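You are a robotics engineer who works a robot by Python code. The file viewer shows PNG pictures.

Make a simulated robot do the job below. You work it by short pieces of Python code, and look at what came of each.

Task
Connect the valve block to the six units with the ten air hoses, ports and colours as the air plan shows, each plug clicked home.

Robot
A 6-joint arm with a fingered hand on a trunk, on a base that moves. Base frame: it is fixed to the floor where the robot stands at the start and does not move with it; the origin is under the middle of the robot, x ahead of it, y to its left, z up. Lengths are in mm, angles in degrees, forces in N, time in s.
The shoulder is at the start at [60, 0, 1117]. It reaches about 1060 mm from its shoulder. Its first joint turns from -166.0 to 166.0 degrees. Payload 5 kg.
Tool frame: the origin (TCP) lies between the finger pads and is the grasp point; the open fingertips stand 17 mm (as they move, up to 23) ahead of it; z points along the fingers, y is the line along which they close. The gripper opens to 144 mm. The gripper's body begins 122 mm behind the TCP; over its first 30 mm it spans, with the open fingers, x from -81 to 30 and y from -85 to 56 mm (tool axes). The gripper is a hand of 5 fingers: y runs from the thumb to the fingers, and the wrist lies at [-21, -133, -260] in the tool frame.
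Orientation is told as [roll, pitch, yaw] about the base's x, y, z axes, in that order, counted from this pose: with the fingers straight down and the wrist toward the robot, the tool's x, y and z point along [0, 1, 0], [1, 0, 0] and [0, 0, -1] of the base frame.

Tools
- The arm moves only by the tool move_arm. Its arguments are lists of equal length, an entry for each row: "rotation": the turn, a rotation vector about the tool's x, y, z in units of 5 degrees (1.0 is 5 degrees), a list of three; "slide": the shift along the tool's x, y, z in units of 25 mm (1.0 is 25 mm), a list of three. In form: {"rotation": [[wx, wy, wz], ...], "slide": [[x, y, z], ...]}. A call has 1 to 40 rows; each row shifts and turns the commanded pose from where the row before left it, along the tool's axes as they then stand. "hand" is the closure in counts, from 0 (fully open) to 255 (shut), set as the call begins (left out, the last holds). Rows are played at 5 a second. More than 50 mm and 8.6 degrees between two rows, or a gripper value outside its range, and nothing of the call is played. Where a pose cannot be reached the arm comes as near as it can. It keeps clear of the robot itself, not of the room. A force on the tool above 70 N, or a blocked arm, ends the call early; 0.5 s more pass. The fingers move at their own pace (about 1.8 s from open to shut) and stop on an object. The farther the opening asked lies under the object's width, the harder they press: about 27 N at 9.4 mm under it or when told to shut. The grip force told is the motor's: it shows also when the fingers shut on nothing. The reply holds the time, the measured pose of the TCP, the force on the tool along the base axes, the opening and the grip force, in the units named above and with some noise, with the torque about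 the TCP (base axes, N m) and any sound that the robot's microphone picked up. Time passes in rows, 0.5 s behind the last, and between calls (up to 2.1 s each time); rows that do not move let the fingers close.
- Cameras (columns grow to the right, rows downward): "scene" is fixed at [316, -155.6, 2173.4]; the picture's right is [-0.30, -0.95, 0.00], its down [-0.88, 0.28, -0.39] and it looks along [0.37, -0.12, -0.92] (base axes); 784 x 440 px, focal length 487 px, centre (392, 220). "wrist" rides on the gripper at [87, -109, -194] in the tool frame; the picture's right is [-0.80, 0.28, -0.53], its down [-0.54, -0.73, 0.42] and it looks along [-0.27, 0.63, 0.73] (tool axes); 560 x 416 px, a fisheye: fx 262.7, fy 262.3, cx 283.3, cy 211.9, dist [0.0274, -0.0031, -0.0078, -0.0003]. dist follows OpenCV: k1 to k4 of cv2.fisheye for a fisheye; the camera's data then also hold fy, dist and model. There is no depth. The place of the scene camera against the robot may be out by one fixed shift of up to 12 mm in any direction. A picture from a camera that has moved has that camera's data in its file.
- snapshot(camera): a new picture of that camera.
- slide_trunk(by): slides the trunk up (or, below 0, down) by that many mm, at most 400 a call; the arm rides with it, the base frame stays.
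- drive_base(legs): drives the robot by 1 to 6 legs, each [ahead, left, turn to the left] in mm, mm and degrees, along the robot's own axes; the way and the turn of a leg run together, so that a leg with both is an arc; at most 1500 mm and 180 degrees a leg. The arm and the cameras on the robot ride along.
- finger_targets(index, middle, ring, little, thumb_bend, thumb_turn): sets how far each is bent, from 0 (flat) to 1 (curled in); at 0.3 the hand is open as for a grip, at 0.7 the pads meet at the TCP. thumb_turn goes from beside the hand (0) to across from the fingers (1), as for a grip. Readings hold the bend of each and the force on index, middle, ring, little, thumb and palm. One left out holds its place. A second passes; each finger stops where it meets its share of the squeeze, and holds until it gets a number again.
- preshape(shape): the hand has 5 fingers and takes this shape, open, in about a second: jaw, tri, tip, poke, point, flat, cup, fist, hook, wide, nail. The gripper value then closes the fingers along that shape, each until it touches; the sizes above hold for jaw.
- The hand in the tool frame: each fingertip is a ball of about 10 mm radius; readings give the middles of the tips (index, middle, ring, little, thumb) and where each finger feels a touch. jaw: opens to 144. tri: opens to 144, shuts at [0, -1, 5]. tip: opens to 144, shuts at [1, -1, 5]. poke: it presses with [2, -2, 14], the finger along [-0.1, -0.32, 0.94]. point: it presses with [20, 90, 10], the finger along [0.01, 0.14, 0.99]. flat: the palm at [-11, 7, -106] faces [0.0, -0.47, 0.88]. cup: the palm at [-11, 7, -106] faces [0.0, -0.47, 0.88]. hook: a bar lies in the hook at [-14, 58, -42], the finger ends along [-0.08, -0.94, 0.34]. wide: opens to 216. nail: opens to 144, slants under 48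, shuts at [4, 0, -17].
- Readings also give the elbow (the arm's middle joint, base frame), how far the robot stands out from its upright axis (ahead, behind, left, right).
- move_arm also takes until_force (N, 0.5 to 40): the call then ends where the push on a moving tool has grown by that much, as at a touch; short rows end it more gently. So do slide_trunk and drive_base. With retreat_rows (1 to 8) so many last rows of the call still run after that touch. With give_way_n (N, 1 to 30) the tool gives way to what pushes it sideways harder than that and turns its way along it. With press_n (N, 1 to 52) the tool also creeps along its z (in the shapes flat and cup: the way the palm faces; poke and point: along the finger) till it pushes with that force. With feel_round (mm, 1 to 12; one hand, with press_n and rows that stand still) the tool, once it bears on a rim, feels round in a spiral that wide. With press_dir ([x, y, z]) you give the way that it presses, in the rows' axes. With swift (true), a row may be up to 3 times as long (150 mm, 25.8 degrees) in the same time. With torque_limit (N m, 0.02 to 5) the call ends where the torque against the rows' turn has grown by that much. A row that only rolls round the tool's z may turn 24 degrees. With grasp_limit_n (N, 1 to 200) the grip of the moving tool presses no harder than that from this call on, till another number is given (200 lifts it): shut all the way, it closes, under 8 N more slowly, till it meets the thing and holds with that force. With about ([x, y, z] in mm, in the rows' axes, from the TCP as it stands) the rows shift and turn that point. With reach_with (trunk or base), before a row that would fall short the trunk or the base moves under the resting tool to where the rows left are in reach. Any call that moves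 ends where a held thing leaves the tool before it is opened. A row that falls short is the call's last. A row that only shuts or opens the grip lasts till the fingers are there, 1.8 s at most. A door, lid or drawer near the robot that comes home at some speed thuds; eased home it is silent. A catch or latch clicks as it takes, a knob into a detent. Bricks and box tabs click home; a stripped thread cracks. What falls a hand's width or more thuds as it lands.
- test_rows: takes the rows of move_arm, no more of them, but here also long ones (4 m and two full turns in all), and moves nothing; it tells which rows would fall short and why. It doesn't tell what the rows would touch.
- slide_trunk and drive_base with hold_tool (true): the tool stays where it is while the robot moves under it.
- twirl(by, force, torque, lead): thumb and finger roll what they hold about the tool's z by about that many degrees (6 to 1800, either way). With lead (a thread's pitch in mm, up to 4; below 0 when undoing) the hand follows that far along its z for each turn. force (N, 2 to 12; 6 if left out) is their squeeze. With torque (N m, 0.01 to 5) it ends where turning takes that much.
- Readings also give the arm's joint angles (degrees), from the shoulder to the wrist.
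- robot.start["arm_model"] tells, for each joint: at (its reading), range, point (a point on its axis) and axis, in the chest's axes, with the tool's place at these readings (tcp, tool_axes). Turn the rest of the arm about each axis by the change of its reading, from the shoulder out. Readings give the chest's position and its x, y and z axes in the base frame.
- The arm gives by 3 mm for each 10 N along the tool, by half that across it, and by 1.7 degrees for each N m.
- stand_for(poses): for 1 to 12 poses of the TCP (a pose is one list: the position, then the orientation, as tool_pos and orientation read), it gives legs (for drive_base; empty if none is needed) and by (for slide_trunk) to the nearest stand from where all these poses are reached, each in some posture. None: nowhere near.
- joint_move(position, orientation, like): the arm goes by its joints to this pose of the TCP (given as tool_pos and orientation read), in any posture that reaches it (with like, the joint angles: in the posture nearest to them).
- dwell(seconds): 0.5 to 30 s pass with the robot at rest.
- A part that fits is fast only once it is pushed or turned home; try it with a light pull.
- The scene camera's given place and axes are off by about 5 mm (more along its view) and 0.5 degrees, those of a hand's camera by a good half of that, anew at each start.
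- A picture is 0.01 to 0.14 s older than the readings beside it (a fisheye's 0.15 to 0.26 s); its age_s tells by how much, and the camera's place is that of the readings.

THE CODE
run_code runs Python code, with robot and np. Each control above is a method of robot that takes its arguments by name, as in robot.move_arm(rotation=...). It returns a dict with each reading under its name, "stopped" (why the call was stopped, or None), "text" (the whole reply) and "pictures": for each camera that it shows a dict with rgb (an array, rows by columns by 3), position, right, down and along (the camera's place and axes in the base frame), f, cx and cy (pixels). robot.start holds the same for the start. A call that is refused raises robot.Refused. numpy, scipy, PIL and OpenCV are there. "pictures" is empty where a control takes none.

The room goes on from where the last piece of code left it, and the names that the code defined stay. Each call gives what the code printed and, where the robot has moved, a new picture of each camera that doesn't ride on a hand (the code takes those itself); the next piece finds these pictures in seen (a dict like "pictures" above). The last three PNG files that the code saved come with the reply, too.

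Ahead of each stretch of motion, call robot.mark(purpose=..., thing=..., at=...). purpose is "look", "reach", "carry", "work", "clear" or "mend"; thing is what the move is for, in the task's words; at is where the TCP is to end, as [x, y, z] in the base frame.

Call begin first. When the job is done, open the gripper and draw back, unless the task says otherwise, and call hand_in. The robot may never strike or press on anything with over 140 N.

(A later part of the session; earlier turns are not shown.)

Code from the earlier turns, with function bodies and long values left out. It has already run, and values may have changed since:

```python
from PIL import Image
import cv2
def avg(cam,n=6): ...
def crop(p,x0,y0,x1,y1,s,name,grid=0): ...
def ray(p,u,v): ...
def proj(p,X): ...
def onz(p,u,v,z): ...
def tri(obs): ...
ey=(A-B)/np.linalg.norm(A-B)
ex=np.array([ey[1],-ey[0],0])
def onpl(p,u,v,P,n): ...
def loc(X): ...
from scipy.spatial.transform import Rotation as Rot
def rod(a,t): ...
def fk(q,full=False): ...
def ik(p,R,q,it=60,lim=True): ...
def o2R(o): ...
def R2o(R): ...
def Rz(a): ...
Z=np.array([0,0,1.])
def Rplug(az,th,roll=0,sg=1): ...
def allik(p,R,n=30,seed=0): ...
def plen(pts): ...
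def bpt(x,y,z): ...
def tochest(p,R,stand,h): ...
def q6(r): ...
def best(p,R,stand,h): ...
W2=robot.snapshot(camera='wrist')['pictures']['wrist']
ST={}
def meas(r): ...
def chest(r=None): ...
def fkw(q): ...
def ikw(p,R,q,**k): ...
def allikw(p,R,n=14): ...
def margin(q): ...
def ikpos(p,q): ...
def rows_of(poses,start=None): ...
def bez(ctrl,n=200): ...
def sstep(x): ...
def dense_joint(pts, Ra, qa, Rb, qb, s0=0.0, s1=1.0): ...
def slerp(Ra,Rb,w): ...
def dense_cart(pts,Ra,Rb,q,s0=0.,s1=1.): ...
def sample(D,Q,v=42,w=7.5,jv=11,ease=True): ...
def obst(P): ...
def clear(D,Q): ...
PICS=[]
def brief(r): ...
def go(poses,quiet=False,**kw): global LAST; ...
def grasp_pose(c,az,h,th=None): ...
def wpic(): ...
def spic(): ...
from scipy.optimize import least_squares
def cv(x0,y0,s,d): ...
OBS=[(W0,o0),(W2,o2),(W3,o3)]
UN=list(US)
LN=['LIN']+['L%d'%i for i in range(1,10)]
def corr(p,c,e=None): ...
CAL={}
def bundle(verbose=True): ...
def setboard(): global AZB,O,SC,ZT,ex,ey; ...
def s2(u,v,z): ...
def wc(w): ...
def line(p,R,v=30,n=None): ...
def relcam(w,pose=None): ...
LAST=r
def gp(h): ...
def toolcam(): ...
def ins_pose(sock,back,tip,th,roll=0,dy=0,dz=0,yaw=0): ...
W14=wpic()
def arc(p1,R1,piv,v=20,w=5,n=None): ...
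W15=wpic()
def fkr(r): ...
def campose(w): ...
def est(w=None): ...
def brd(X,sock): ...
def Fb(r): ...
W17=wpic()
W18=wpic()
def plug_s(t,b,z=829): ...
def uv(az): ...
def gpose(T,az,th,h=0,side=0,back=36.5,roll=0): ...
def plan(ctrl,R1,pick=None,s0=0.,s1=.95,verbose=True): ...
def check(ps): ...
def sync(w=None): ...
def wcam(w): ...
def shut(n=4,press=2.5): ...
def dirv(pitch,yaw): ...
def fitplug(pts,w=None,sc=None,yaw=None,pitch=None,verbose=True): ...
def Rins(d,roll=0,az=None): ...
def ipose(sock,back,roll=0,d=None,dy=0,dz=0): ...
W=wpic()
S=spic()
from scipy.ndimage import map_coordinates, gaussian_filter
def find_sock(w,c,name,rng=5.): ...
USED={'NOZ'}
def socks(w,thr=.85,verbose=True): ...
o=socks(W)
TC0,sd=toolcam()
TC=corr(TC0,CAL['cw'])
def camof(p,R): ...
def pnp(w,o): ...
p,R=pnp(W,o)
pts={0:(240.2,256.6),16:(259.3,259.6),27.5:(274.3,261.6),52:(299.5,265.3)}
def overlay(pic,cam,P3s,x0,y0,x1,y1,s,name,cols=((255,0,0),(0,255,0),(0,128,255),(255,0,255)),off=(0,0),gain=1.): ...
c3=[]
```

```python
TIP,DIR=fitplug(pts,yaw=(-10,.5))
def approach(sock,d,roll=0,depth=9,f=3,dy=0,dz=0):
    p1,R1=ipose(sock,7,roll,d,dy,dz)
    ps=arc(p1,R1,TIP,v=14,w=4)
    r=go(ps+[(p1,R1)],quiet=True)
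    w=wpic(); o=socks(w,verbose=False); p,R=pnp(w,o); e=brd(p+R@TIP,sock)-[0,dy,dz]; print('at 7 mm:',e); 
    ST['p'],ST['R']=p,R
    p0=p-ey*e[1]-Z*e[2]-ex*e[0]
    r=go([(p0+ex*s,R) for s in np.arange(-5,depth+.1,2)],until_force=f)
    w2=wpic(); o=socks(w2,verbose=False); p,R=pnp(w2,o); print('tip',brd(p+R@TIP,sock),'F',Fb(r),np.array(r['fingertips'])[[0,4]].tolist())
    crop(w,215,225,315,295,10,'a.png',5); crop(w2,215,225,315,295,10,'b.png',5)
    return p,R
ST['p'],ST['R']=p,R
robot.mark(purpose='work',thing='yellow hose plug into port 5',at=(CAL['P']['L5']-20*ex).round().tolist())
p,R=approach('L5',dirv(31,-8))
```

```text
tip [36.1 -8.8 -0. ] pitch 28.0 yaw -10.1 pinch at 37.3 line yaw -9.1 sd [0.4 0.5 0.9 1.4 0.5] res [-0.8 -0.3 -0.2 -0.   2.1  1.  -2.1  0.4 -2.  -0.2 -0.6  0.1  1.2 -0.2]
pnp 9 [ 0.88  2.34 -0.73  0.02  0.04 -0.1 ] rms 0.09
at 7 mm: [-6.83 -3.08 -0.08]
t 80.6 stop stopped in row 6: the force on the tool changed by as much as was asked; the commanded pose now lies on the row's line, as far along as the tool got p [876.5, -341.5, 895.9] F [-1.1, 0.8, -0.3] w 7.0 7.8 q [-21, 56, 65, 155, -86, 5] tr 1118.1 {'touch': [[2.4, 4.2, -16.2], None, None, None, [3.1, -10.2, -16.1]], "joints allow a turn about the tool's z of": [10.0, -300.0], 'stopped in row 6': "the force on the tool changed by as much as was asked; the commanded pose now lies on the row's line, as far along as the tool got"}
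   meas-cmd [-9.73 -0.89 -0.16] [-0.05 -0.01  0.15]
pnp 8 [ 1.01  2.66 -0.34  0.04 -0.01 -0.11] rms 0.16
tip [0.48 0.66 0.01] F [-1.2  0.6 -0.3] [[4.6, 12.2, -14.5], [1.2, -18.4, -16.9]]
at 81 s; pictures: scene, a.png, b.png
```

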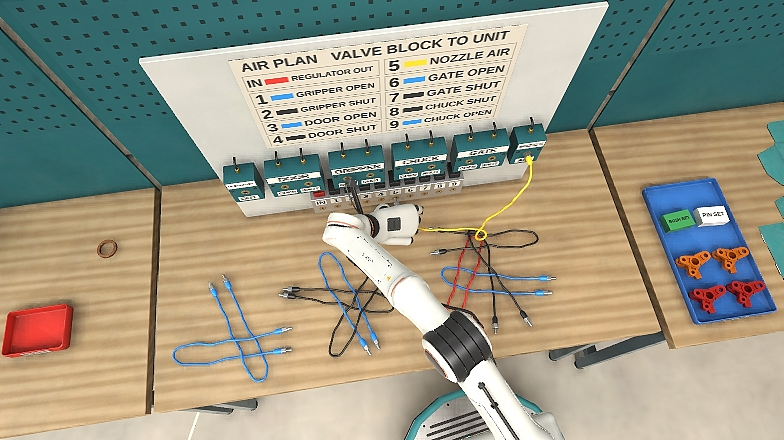

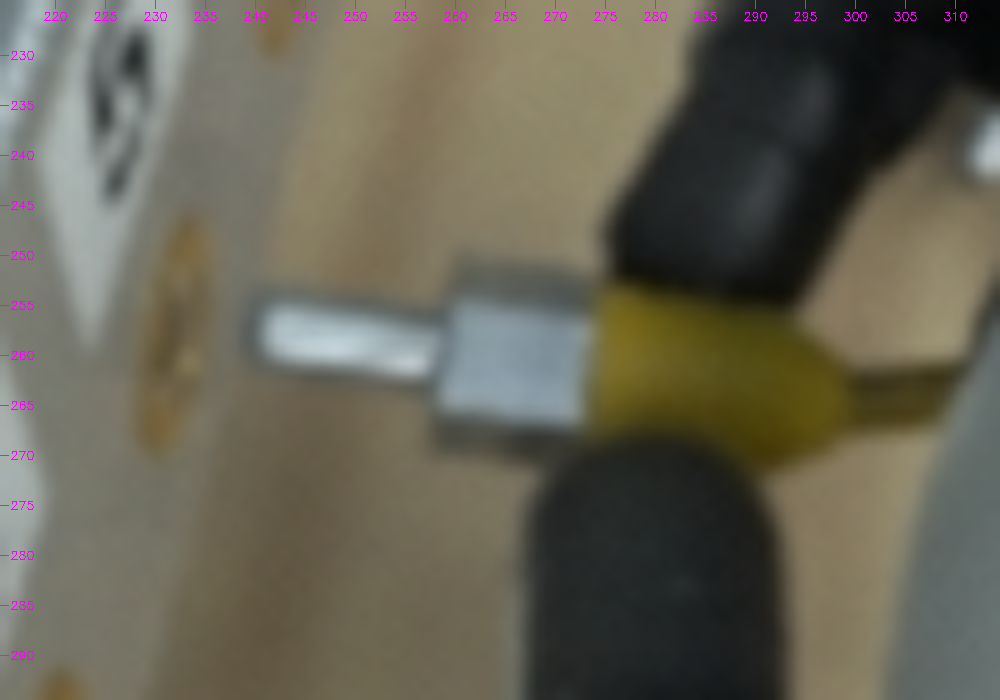

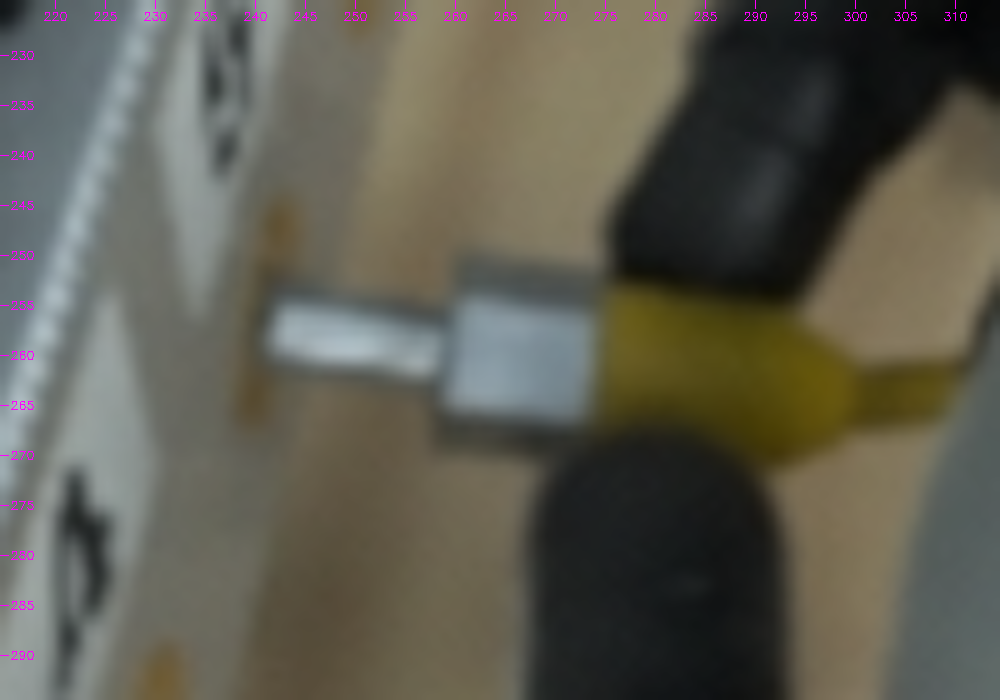

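```python
def imgdirs(p,R,sock):
    c=camof(p,R); P=CAL['P'][sock]; return np.array([proj(c,P+v)-proj(c,P) for v in(ex,ey,Z)])
print(imgdirs(p,R,'L5'),proj(camof(p,R),CAL['P']['L5']))
p0=p-ey*1.5+Z*.7; ST['p'],ST['R']=p,R
r=go([(p0+ex*s,R) for s in (-1.5,-.5,1,2.5,4,5.5,7,8.5)],until_force=4)
w2=wpic(); o=socks(w2,verbose=False); p,R=pnp(w2,o); print('tip',brd(p+R@TIP,'L5'),'F',Fb(r),np.array(r['fingertips'])[[0,4]].tolist())
crop(w2,215,225,315,295,10,'b.png',5)
```

```text
[[-1.15 -0.19]
 [-0.27  1.  ]
 [-0.1  -0.6 ]] [241.44 256.03]
t 85.7 stop stopped in row 6: the force on the tool changed by as much as was asked; the commanded pose now lies on the row's line, as far along as the tool got p [877.9, -343.1, 895.6] F [0.6, -0.4, 0.0] w 6.3 8.0 q [-21, 56, 65, 155, -86, 5] tr 1118.1 {'touch': [[2.3, 3.8, -17.2], None, None, None, [3.0, -11.0, -17.0]], "joints allow a turn about the tool's z of": [10.0, -300.0], 'stopped in row 6': "the force on the tool changed by as much as was asked; the commanded pose now lies on the row's line, as far along as the tool got"}
   meas-cmd [-8.21 -1.65 -1.13] [-0.06  0.07  0.12]
pnp 6 [ 1.16  2.38  0.46  0.09  0.01 -0.15] rms 0.04
tip [ 1.38 -1.09  0.73] F [ 0.7 -0.3  0. ] [[5.0, 12.3, -16.2], [1.5, -16.0, -18.0]]
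at 87 s; pictures: scene, b.png
```

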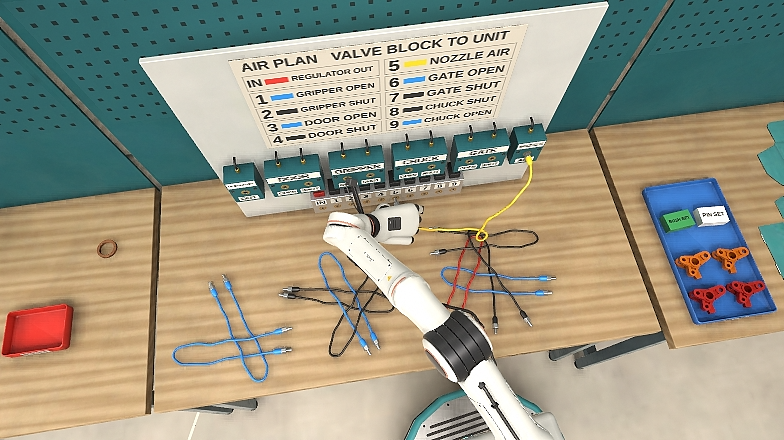

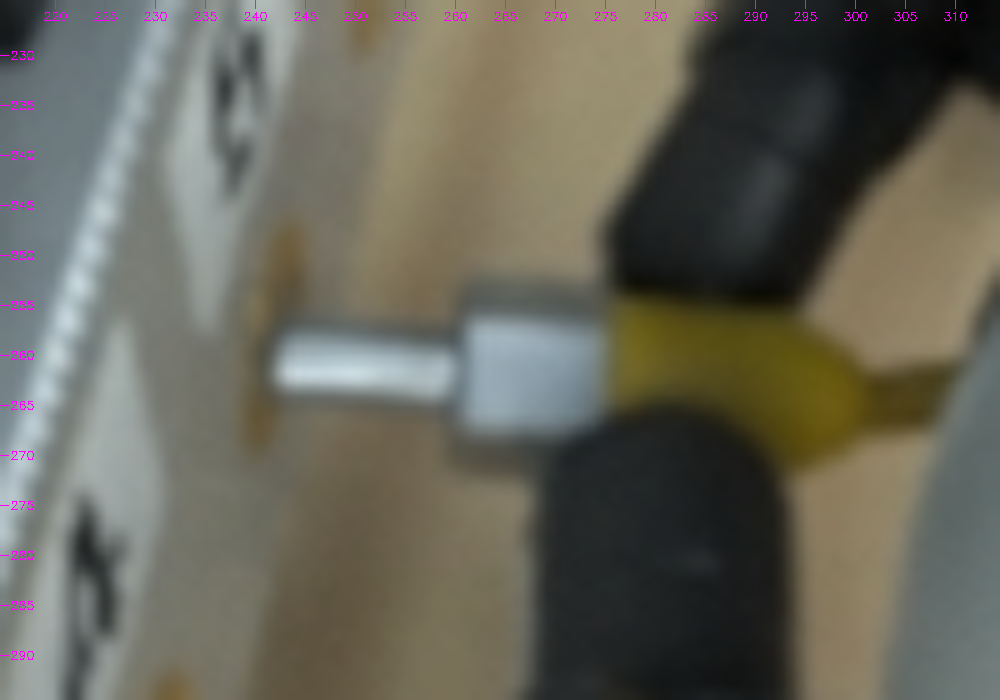

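```python
ST['p'],ST['R']=p,R
robot.mark(purpose='mend',thing='yellow hose plug into port 5',at=(CAL['P']['L5']-20*ex).round().tolist())
r=go([(p-ex*5,R),(p-ex*9,R)])
W=wpic(); o=socks(W,verbose=False); p,R=pnp(W,o); print('tip',brd(p+R@TIP,'L5'),'F',Fb(r),np.array(r['fingertips'])[[0,4]].tolist())
crop(W,215,225,315,295,10,'b.png',5); S=spic(); crop(S,376,185,416,220,24,'a.png',5)
```

```text
t 87.9 stop None p [868.1, -342.0, 895.6] F [0.0, -0.2, 0.1] w 6.3 7.7 q [-22, 54, 68, 154, -85, 6] tr 1118.1 {'touch': [[3.6, 3.8, -16.5], None, None, None, [2.9, -10.5, -17.7]], "joints allow a turn about the tool's z of": [10.0, -300.0]}
   meas-cmd [-1.55 -2.87 -1.19] [ 0.03 -0.02  0.14]
pnp 9 [ 0.78  2.06  0.01  0.    0.1  -0.11] rms 0.11
tip [-8.87 -1.34  0.46] F [ 0.  -0.2  0.1] [[5.0, 12.3, -16.2], [1.5, -16.0, -18.0]]
at 90 s; pictures: scene, b.png, a.png
```

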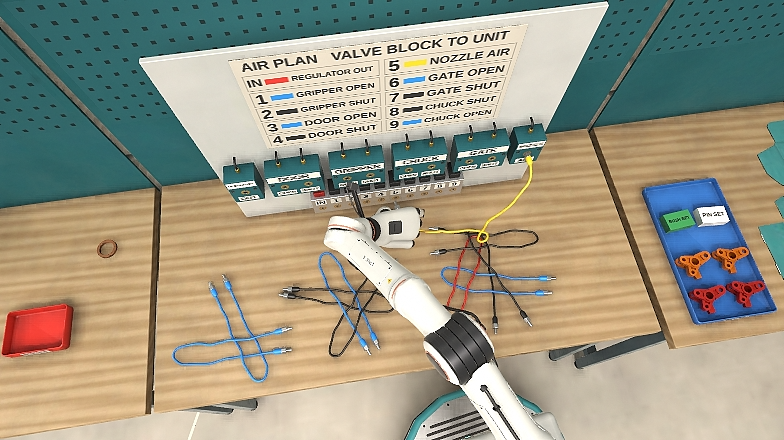

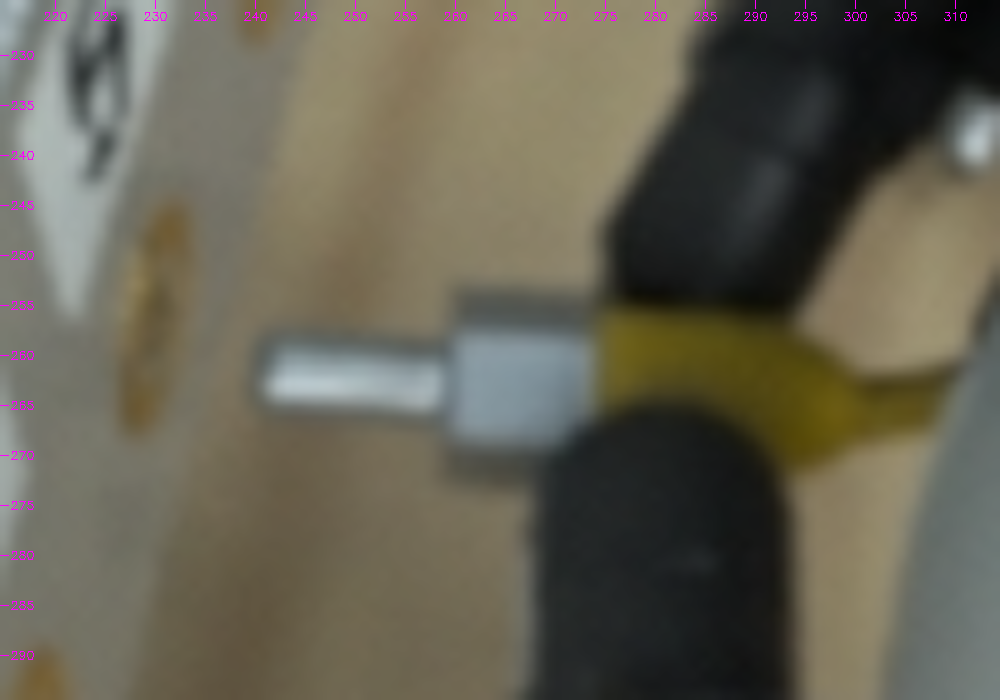

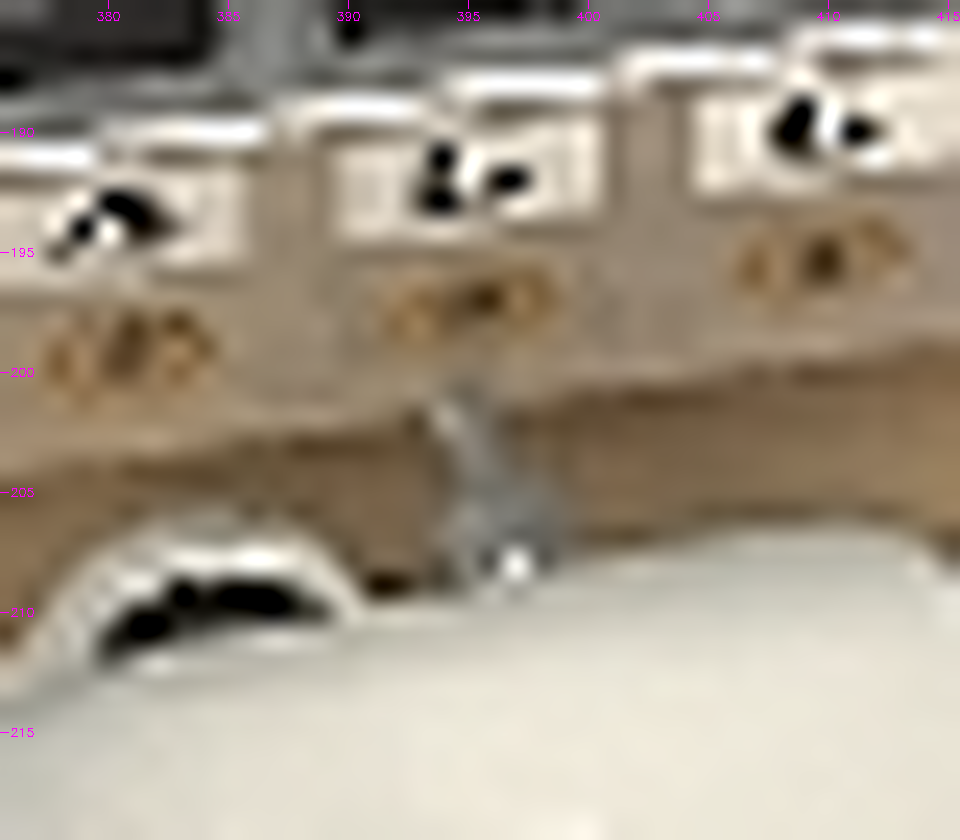

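```python
pts={0:(240.3,261.8),16:(259.6,262.8),27.5:(274.6,263.5),52:(300.5,264.8)}
c3=[]
for yw in (-9,-13,-17):
    T_,D_=fitplug(pts,yaw=(yw,.5)); c3.append([p+R@(T_-D_*s) for s in(0,16,27.5)]); print(brd(c3[-1][0],'L5'))
c3.append([CAL['P'][k] for k in('L4','L5','L6')])
overlay(S,SC,c3,376,188,416,216,28,'a.png',gain=1.4,off=(.25,.1))
```

```text
tip [31.4 -8.8  7.2] pitch 40.8 yaw -9.4 pinch at 37.9 line yaw -7.1 sd [0.4 0.4 0.8 1.2 0.5] res [-2.5 -0.6 -0.   0.   3.   0.4 -1.1 -0.1  1.3 -0.3 -0.1 -0.9 -0.1 -0.7]
[-9.17 -1.3  -8.17]
tip [ 33.  -11.    3.6] pitch 34.6 yaw -13.1 pinch at 37.4 line yaw -7.1 sd [0.4 0.4 0.9 1.3 0.5] res [-1.3 -0.4 -0.1  0.1  2.2  0.3 -1.7 -0.3  1.1 -1.  -0.1 -1.  -0.2 -0.2]
[-9.35  0.94 -4.23]
tip [ 34.5 -13.3  -0.7] pitch 27.5 yaw -17.0 pinch at 37.1 line yaw -7.1 sd [0.4 0.4 1.  1.5 0.5] res [-0.5 -0.3 -0.3  0.1  1.7  0.3 -1.7 -0.4  1.  -1.8 -0.2 -1.  -0.3  0. ]
[-9.89  3.37  0.19]
at 90 s; pictures: a.png
```

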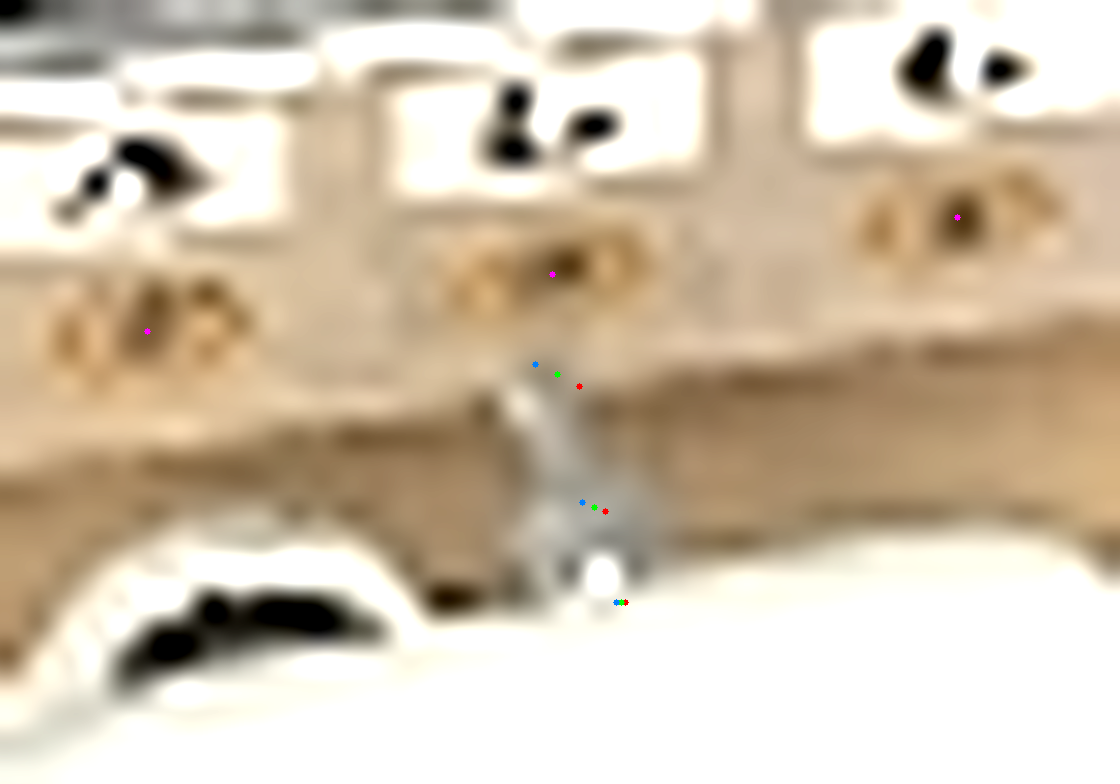

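```python
W2['r']=None
A_=[];b_=[];f_=[]
for w in PICS:
    p_,R_=meas(w['r']); A_.append(np.c_[R_,np.eye(3)]); b_.append(np.array(w['position'])-p_); f_.append(fkr(w['r'])[0]-p_)
A_=np.concatenate(A_); x=np.linalg.lstsq(A_,np.concatenate(b_),rcond=None)[0]; print('cam',x,(np.concatenate(b_)-A_@x).std())
x2=np.linalg.lstsq(A_,np.concatenate(f_),rcond=None)[0]; print('fk',x2,(np.concatenate(f_)-A_@x2).std())
for w,b1,f1 in list(zip(PICS,b_,f_)):
    p_,R_=meas(w['r']); print(w['r']['clock'],(b1-R_@[87,-109,-194]).round(1),f1.round(1),np.degrees(Rot.from_matrix(fkr(w['r'])[1]@R_.T).as_rotvec()).round(2),np.degrees(Rot.from_matrix(campose(w)[1]@R_.T).as_rotvec()).round(2))
```

```text
cam [  87.59 -109.18 -194.53   -0.33    1.56   -0.1 ] 0.9673753887105562
fk [-1.03  0.73  2.22 -0.28 -0.4   2.9 ] 1.0672061303861702
9.3 [-0.6  1.   0.5] [-0.6  0.1 -0.7] [0.02 0.07 0.04] [ 0.1  -0.01  0.02]
10.5 [-2.   2.9  0.9] [-1.1  1.3 -0.5] [ 0.   -0.17  0.17] [-0.01 -0.18  0.07]
12.5 [-1.1  1.9 -1. ] [-0.3  0.6 -0.8] [ 0.16 -0.02 -0.07] [ 0.18 -0.12 -0.2 ]
13.7 [-1.5  2.2 -1.4] [-1.4  0.6 -0.4] [-0.01 -0.05  0.07] [-0.03 -0.06  0.07]
15.0 [0.5 2.  0. ] [ 0.2 -0.1 -0.6] [0.05 0.01 0.07] [0.   0.11 0.01]
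18.9 [0.2 2.2 0. ] [ 0.2 -0.3  0.2] [-0.03 -0.05  0.07] [-0.03  0.07 -0.  ]
21.0 [-0.1  0.2 -0. ] [-1.2 -1.9 -1.3] [-0.14  0.11  0.06] [-0.17  0.07  0.  ]
22.0 [-1.5  1.8  2. ] [-0.1 -0.3 -0. ] [-0.11 -0.04 -0.1 ] [-0.07 -0.03 -0.14]
24.0 [-0.6  1.2  0.3] [-0.2  1.8 -0.8] [0.15 0.   0.03] [ 0.02 -0.06  0.01]
26.3 [-1.6  1.1  0.5] [-0.8 -0.6 -0. ] [-0.08  0.03  0.12] [-0.12  0.06  0.13]
29.2 [-0.5  2.9 -0.4] [-0.4  1.   0.1] [0.16 0.09 0.04] [0.03 0.03 0.01]
30.7 [0.  0.4 1.3] [-0.8 -1.1 -0.2] [0.07 0.04 0.07] [0.03 0.1  0.12]
36.8 [-3.4  3.   0. ] [-2.5 -0.1 -0.5] [-0.05 -0.08  0.16] [-0.2  -0.2   0.12]
39.3 [-0.2  1.4  1.6] [-1.  -1.8  1.1] [ 0.14  0.   -0.04] [ 0.04 -0.04 -0.01]
42.3 [0.8 1.2 1. ] [-1.2 -2.7  0.5] [ 0.04 -0.02 -0.02] [-0.04 -0.04  0.07]
44.4 [ 0.8 -0.1  0.4] [-1.7 -3.   0.2] [0.03 0.08 0.05] [-0.02  0.05  0.14]
45.8 [ 1.1  1.5 -0.4] [ 1.1 -0.5 -1.6] [0.2  0.11 0.02] [0.15 0.13 0.03]
54.1 [-0.1  0.6  1.1] [0.7 2.  0.9] [0.1  0.04 0.08] [ 0.17 -0.01  0.01]
57.5 [-0.1  1.7  0.2] [0.4 1.3 1.2] [-0.07  0.01  0.05] [-0.09  0.03  0.05]
59.8 [-0.6  1.8  0.9] [0.5 1.3 1.3] [-0.06 -0.01 -0.  ] [-0.06  0.06 -0.04]
62.0 [-0.8  1.3  1.4] [1.6 0.1 2.2] [-0.12 -0.06 -0.07] [-0.03  0.09  0.03]
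66.5 [-1.3  1.5  1.3] [1.4 0.4 2.5] [-0.03 -0.04 -0.05] [-0.05  0.01  0.04]
73.6 [3.5 2.2 1.9] [ 0.3 -1.3  3. ] [ 0.07  0.16 -0.11] [ 0.04  0.22 -0.6 ]
77.6 [-0.4  1.8  2.5] [0.4 0.2 2.2] [ 0.13 -0.05  0.07] [-0.03 -0.04  0.11]
80.6 [0.8 1.3 0.6] [ 1.1 -1.2  1.3] [ 0.1  -0.1  -0.03] [-0.04 -0.08 -0.  ]
85.7 [-1.   1.3  0.9] [ 0.2 -1.1  1.7] [ 0.   -0.05 -0.01] [-0.05 -0.02  0.02]
87.9 [-1.   2.6  0.6] [ 0.1 -0.5  2.5] [ 0.03 -0.12  0.01] [-0.11 -0.13 -0.08]
at 90 s; pictures: none, as the robot has not moved
```

```python
TC0=dict(TC0); TC0['position']=np.array([87.4,-109.1,-194.3]); CB=np.array([-.35,1.56,0.])
def campose(w):
    M=Rot.from_matrix(np.array([w['right'],w['down'],w['along']]).T).as_matrix(); M0=np.array([TC0['right'],TC0['down'],TC0['along']]).T
    R=M@M0.T; return np.array(w['position'])-CB-R@TC0['position'],R
def est(w=None):
    r=w['r'] if w else LAST
    if r is None: return campose(w)
    ps=[meas(r),fkr(r)]+([campose(w)] if w else []); wt=np.array([1,.5,.8][:len(ps)]); wt/=wt.sum()
    return wt@np.array([p for p,R in ps]),Rot.from_matrix([R for p,R in ps]).mean().as_matrix()
def nomcam(w):
    p,R=est(w); c=dict(TC0); c.update(position=p+R@TC0['position'],right=R@TC0['right'],down=R@TC0['down'],along=R@TC0['along']); return c
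RAW=[(w,o) for w,o in OBS]
TC=corr(TC0,CAL['cw'])
for w in PICS:
    if w['r']['clock'] in(54.1,62.0,77.6,87.9):
        o_=socks(w,verbose=False); print(w['r']['clock'],list(o_)); 
        if len(o_)>2: RAW.append((w,o_))
def recal():
    global OBS,TC
    OBS=[(nomcam(w),o) for w,o in RAW]; bundle(); setboard(); TC=corr(TC0,CAL['cw']); print(TC['position']); print(CAL['e'])
recal()
```

```text
54.1 []
62.0 []
77.6 ['CO', 'CS', 'GaO', 'L3', 'L4', 'L5', 'L6', 'L7', 'L8']
87.9 ['CO', 'CS', 'GaO', 'L3', 'L4', 'L5', 'L6', 'L7', 'L8']
0 rms 0.29 {'cross1': [0.1, -1.1], 'tC2a': [-1.0, 0.0]}
1 rms 0.41 {}
2 rms 0.22 {}
3 rms 0.33 {'tC2a': [0.0, 1.3]}
4 rms 0.22 {}
5 rms 0.09 {}
6 rms 0.1 {}
7 rms 0.11 {}
scene [-5.9  -7.81 -1.11  0.26 -0.26 -0.2 ] [3.48 3.64 3.16 0.15 0.14 0.12]
wrist [ 1.87  2.02  0.68  0.31  0.03 -0.08] [0.99 1.32 1.79 0.07 0.11 0.11]
board [ 911.44 -320.03   -8.6   821.54 1070.    914.52    0.29    0.     42.16  365.82  235.68   75.64  -85.31 -245.9  -371.34   60.11  429.48 -430.49   51.35]
sd [0.96 0.91 0.13 2.01 2.03 2.01 0.27 0.1  0.09 0.91 0.68 0.59 0.51 0.59 0.79 0.27 1.61 1.26 1.01]
[  84.63 -109.61 -193.95]
[[ 0.05  0.03  0.07 -0.01 -0.02  0.03]
 [ 0.11 -0.3   0.19 -0.01 -0.05  0.01]
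 [-0.21  0.08 -0.97 -0.04  0.06 -0.  ]
 [-0.39  0.14  0.01 -0.03  0.   -0.04]
 [-0.29 -0.08  0.66 -0.04  0.    0.06]
 [ 0.31  0.19 -0.44  0.03 -0.02 -0.  ]
 [ 0.3  -0.13  0.35  0.01  0.02  0.  ]]
at 90 s; pictures: none, as the robot has not moved
```

```python
o=socks(W,verbose=False); p,R=pnp(W,o)
c3=[]
for yw in (-9,-13,-17):
    T_,D_=fitplug(pts,yaw=(yw,.5)); c3.append([p+R@(T_-D_*s) for s in(0,16,27.5)]); print(brd(c3[-1][0],'L5'))
c3.append([CAL['P'][k] for k in('L4','L5','L6')])
overlay(S,SC,c3,376,188,416,216,28,'a.png',gain=1.4)
print('first'); fitplug({0:(249.3,251.3),16:(265.8,260.3),52:(302.5,280)},W15)
for w in (W17,W18):
    p_,R_=est(w); t=np.array(w['r']['touch'])[[0,4]] if False else np.array([w['r']['touch'][0],w['r']['touch'][4]]); print(brd(p_+R_@t.mean(0),'NOZ'))
overlay(W,TC,[np.array(LAST['fingertips'])[[0,4]],[LAST['touch'][0],LAST['touch'][4]]],240,225,320,305,12,'b.png',gain=1.8)
```

```text
pnp 9 [ 0.22 -0.12  0.34  0.04  0.03 -0.  ] rms 0.1
tip [29.8 -9.5  8.1] pitch 41.5 yaw -9.4 pinch at 37.3 line yaw -7.1 sd [0.4 0.4 0.8 1.2 0.5] res [-2.8 -0.6 -0.1 -0.3  3.1 -0.1 -0.8 -0.6  2.7 -0.3  1.1  0.1 -1.2 -0.8]
[-9.04 -2.15 -9.61]
tip [ 31.3 -11.7   4.6] pitch 35.5 yaw -13.1 pinch at 36.7 line yaw -7.1 sd [0.4 0.4 0.9 1.3 0.5] res [-1.6 -0.3 -0.1 -0.2  2.4 -0.2 -1.4 -0.9  2.5 -1.1  1.   0.  -1.4 -0.3]
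[-9.19  0.03 -5.8 ]
tip [ 32.8 -13.9   0.5] pitch 28.5 yaw -17.0 pinch at 36.4 line yaw -7.1 sd [0.4 0.4 0.9 1.4 0.5] res [-0.8 -0.2 -0.3 -0.2  1.9 -0.2 -1.5 -1.   2.4 -1.8  0.8  0.  -1.5  0. ]
[-9.67  2.37 -1.54]
first
tip [30.6 -3.  -3.2] pitch 10.4 yaw 2.6 pinch at 28.4 line yaw -2.5 sd [0.8 1.6 2.9 5.5 3. ] res [-0.3 -0.2 -0.1 -0.3  0.9 -0.8  0.9  1.1  0.2  1.6 -1.3]
[-11.18  -0.24   0.77]
[-11.86   0.49  -0.05]
at 90 s; pictures: a.png, b.png
```

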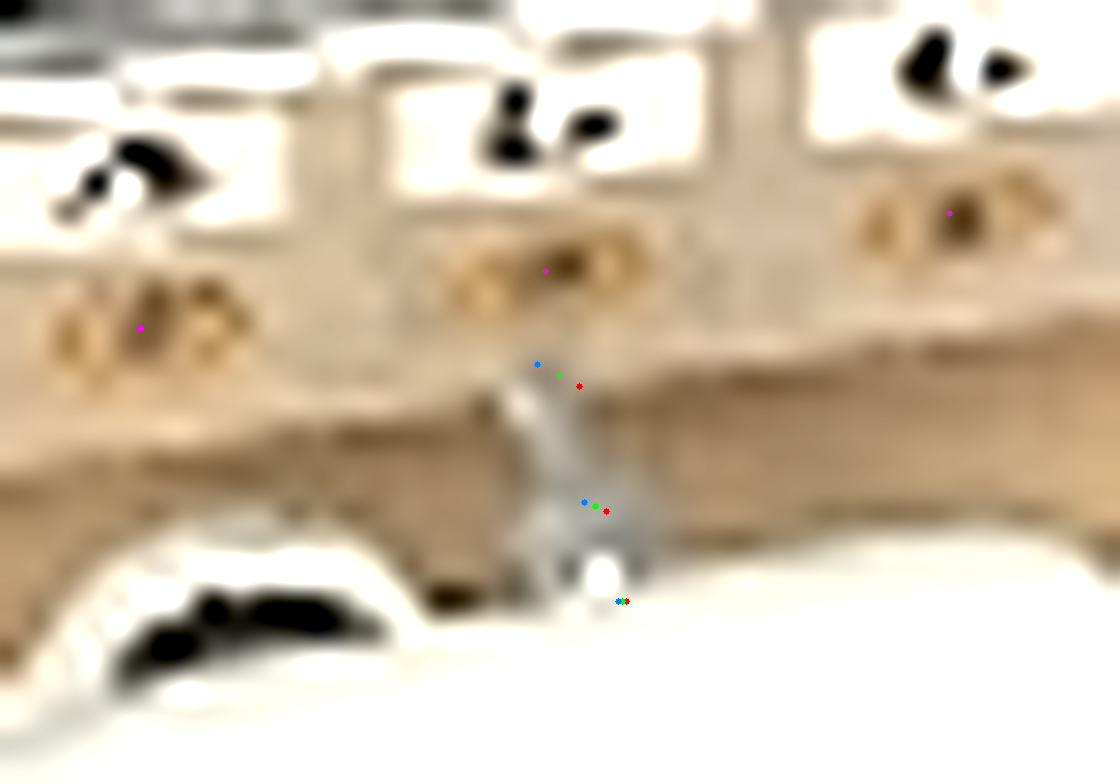

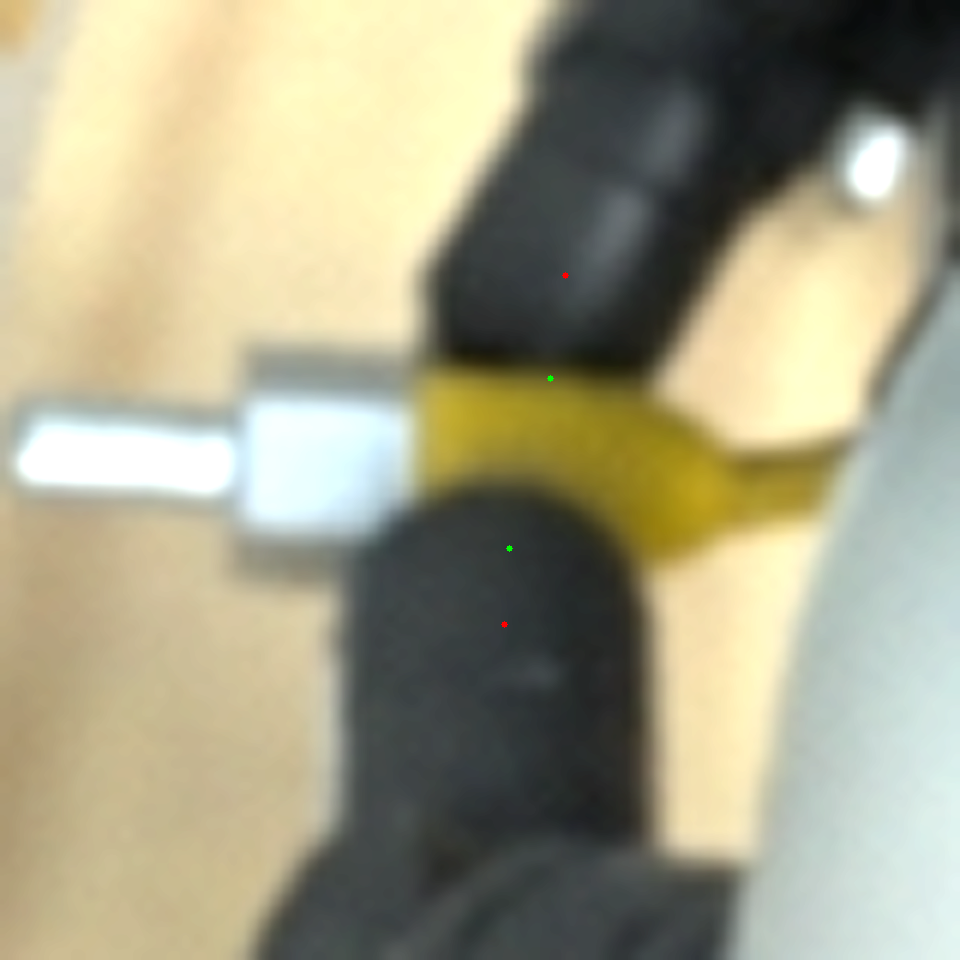

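```python
TIP,DIR=fitplug(pts,yaw=(-18.7,.5))
e=brd(p+R@TIP,'L5'); print(e); ST['p'],ST['R']=p,R
p0=p-ey*e[1]-Z*e[2]-ex*e[0]
robot.mark(purpose='work',thing='yellow hose plug into port 5',at=(CAL['P']['L5']-20*ex).round().tolist())
r=go([(p0+ex*s+(ey*.5+Z*.2)*max(0,s-2),R) for s in (-7,-5,-3,-1.5,0,1.5,3,4.5,6,7.5)],until_force=2.5)
def look(sock,name='b.png'):
    global W,p,R
    W=wpic(); o=socks(W,verbose=False); p,R=pnp(W,o); r=LAST
    print('tip',brd(p+R@TIP,sock),'F',Fb(r),np.array(r['fingertips'])[[0,4]].tolist(),'socket px',proj(camof(p,R),CAL['P'][sock]),'tip px',proj(TC,TIP))
    W2_=dict(W); W2_['rgb']=np.clip(255*(W['rgb']/255.)**.75,0,255).astype(np.uint8); crop(W2_,215,225,315,295,11,name,5)
look('L5')
```

```text
tip [ 33.4 -14.9  -1.4] pitch 25.2 yaw -18.7 pinch at 36.3 line yaw -7.1 sd [0.4 0.4 1.  1.5 0.5] res [-0.6 -0.2 -0.4 -0.2  1.8 -0.2 -1.3 -1.   2.5 -2.2  0.8  0.1 -1.5  0.1]
[-10.     3.42   0.4 ]
t 92.7 stop stopped in row 8: the force on the tool changed by as much as was asked; the commanded pose now lies on the row's line, as far along as the tool got p [879.7, -345.5, 895.1] F [-1.4, 1.0, -0.1] w 6.2 7.9 q [-21, 56, 65, 155, -85, 5] tr 1118.1 {'touch': [[3.1, 5.4, -17.0], None, None, None, [3.0, -12.1, -16.6]], "joints allow a turn about the tool's z of": [10.0, -300.0], 'stopped in row 8': "the force on the tool changed by as much as was asked; the commanded pose now lies on the row's line, as far along as the tool got"}
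   meas-cmd [-5.62 -0.19 -2.2 ] [-0.11  0.08  0.03]
pnp 8 [ 0.42  0.14 -0.05 -0.03 -0.08  0.03] rms 0.12
tip [ 1.93  1.09 -0.42] F [-1.5  0.8 -0.1] [[5.0, 12.3, -16.2], [1.5, -16.0, -18.0]] socket px [243.2  260.78] tip px [240.68 261.76]
at 93 s; pictures: scene, b.png
```

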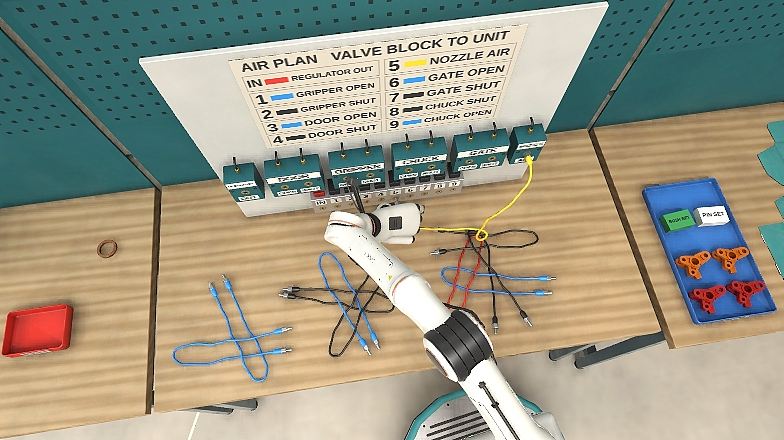

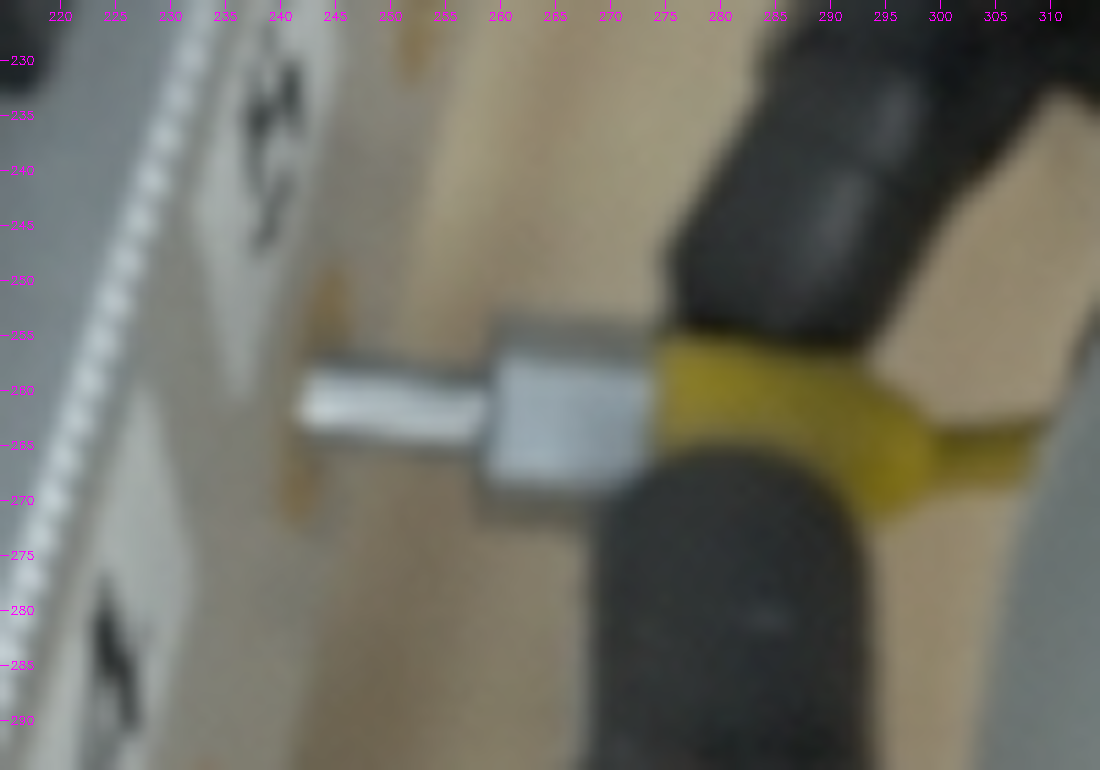

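```python
ST['p'],ST['R']=p,R
pe=(R.T@ex).round(4).tolist()
r=go([(p+(ey*1.1+Z*.45)*k,R) for k in (1,2,3,4,5,5)],press_n=4,press_dir=pe)
look('L5')
```

```text
t 94.1 stop None p [880.8, -341.9, 896.6] F [-2.6, -1.8, -0.2] w 6.2 8.3 q [-21, 56, 64, 155, -86, 5] tr 1118.1 {'touch': [[3.9, 4.6, -16.5], None, None, None, [3.9, -10.4, -16.1]], "joints allow a turn about the tool's z of": [10.0, -300.0]}
   meas-cmd [ 0.38 -1.18 -1.39] [ 0.11  0.15 -0.27]
pnp 5 [-0.43 -0.54 -0.03 -0.05 -0.    0.02] rms 0.21
tip [2.47 4.14 0.82] F [-2.3 -2.2 -0.2] [[5.0, 12.3, -16.2], [1.5, -16.0, -18.0]] socket px [244.72 258.52] tip px [240.68 261.76]
at 94 s; pictures: scene, b.png
```

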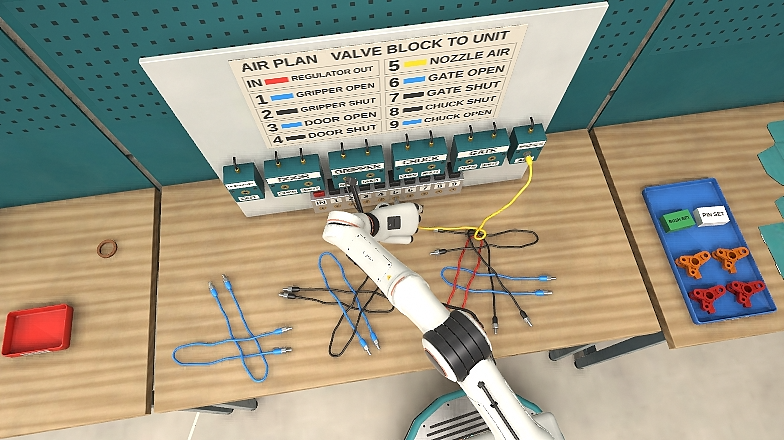

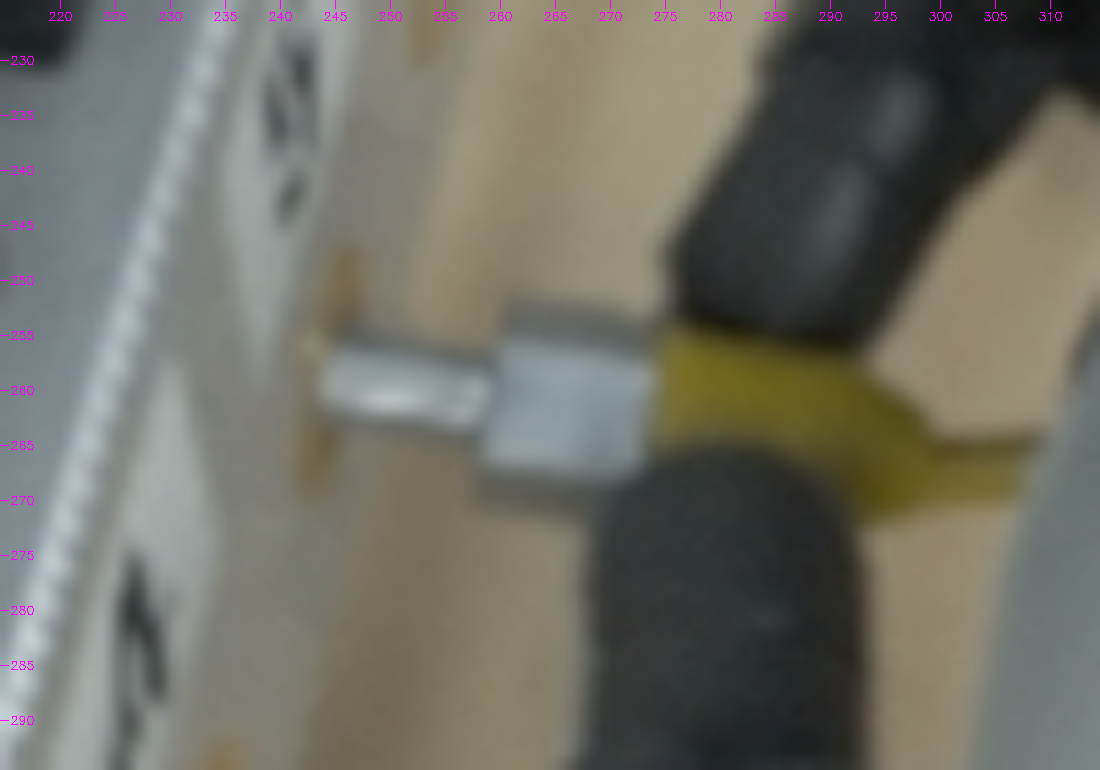

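```python
def pinch():
    r=LAST; t=r.get('touch'); f=np.array(r['fingertips'])[[0,4]].mean(0)
    return np.array([t[0],t[4]]).mean(0) if t and t[0] and t[4] else f
e=brd(p+R@pinch(),'L5'); print(e)
ST['p'],ST['R']=p,R
r=go([(p+ex*s-(ey*e[1]+Z*e[2])*min(1,s/6),R) for s in (2,4,6,8,10,12,14,16,18)],until_force=12)
look('L5'); print(brd(p+R@pinch(),'L5'),brd(p+R@TC['position'],'L5'))
```

```text
[-31.91  -2.74  -1.5 ]
t 96.3 stop None p [897.5, -341.6, 898.2] F [-7.8, -1.7, -2.1] w 5.7 7.4 q [-21, 59, 58, 157, -88, 3] tr 1118.0 {'touch': [[4.7, 5.5, -17.3], None, None, None, [4.3, -8.5, -13.0]], "joints allow a turn about the tool's z of": [10.0, -140.0]}
   meas-cmd [-1.25  1.51 -0.33] [-0.11  0.19  0.08]
pnp 1 [-0.96  0.11 -0.41 -0.   -0.06 -0.01] rms 0.01
tip [17.99  7.74  2.02] F [-7.5 -2.8 -2.1] [[5.7, 11.5, -15.0], [0.9, -14.7, -18.0]] socket px [263.64 258.51] tip px [240.68 261.76]
[-15.51  -0.72  -0.91] [-21.59 109.87 193.53]
at 96 s; pictures: scene, b.png
```

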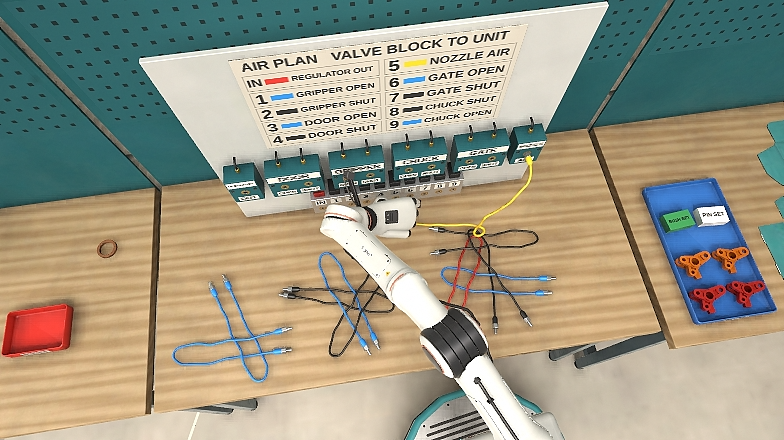

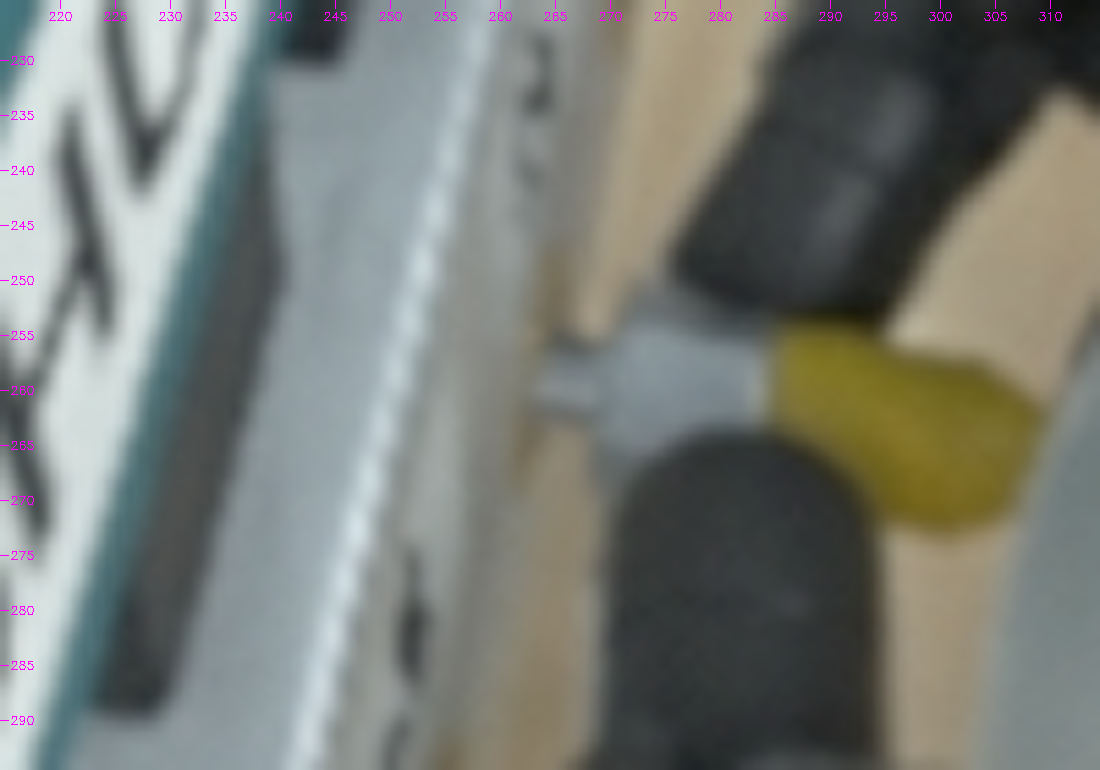

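```python
robot.mark(purpose='mend',thing='yellow hose plug into port 5',at=(CAL['P']['L5']-25*ex).round().tolist())
p0=ST['p'].copy(); R_=ST['R']
r=go([(p0-ex*2,R_),(p0-ex*3,R_),(p0-ex*8,R_),(p0-ex*13,R_)],hand=230)
look('L5','a.png')
r=go([(ST['p'],R_)]*2,hand=255,grasp_limit_n=200)
look('L5'); print(brd(p+R@pinch(),'L5'))
```

```text
t 97.5 stop None p [887.4, -339.4, 900.0] F [0.1, 0.5, 1.0] w 14.6 0.1 q [-21, 57, 61, 156, -87, 4] tr 1118.1 {"joints allow a turn about the tool's z of": [10.0, -140.0]}
   meas-cmd [1.51 1.76 1.47] [-0.07 -0.03  0.08]
pnp 4 [ 0.6   0.23 -0.54  0.09 -0.06  0.01] rms 0.18
tip [9.94 8.8  4.05] F [0.  0.5 1. ] [[3.6, 18.3, -15.2], [2.8, -19.1, -17.8]] socket px [254.67 257.15] tip px [240.68 261.76]
t 98.9 stop None p [885.3, -339.0, 898.3] F [-2.8, 1.4, -0.6] w 8.5 26.5 q [-21, 57, 62, 156, -87, 4] tr 1118.0 {'mean force': [-0.84, -0.02, 0.29], 'touch': [[6.8, 6.2, -17.5], None, None, None, [7.0, -7.8, -14.0]], "joints allow a turn about the tool's z of": [10.0, -140.0]}
   meas-cmd [-0.59  2.16 -0.23] [-0.04  0.07  0.08]
pnp 3 [ 1.05 -0.11  0.19  0.06  0.01  0.02] rms 0.03
tip [8.38 8.11 2.68] F [-0.8 -0.1  0.3] [[8.4, 14.4, -15.5], [3.8, -14.6, -16.8]] socket px [252.65 256.76] tip px [240.68 261.76]
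[-23.48  -1.33   1.45]
at 99 s; pictures: scene, a.png, b.png
```

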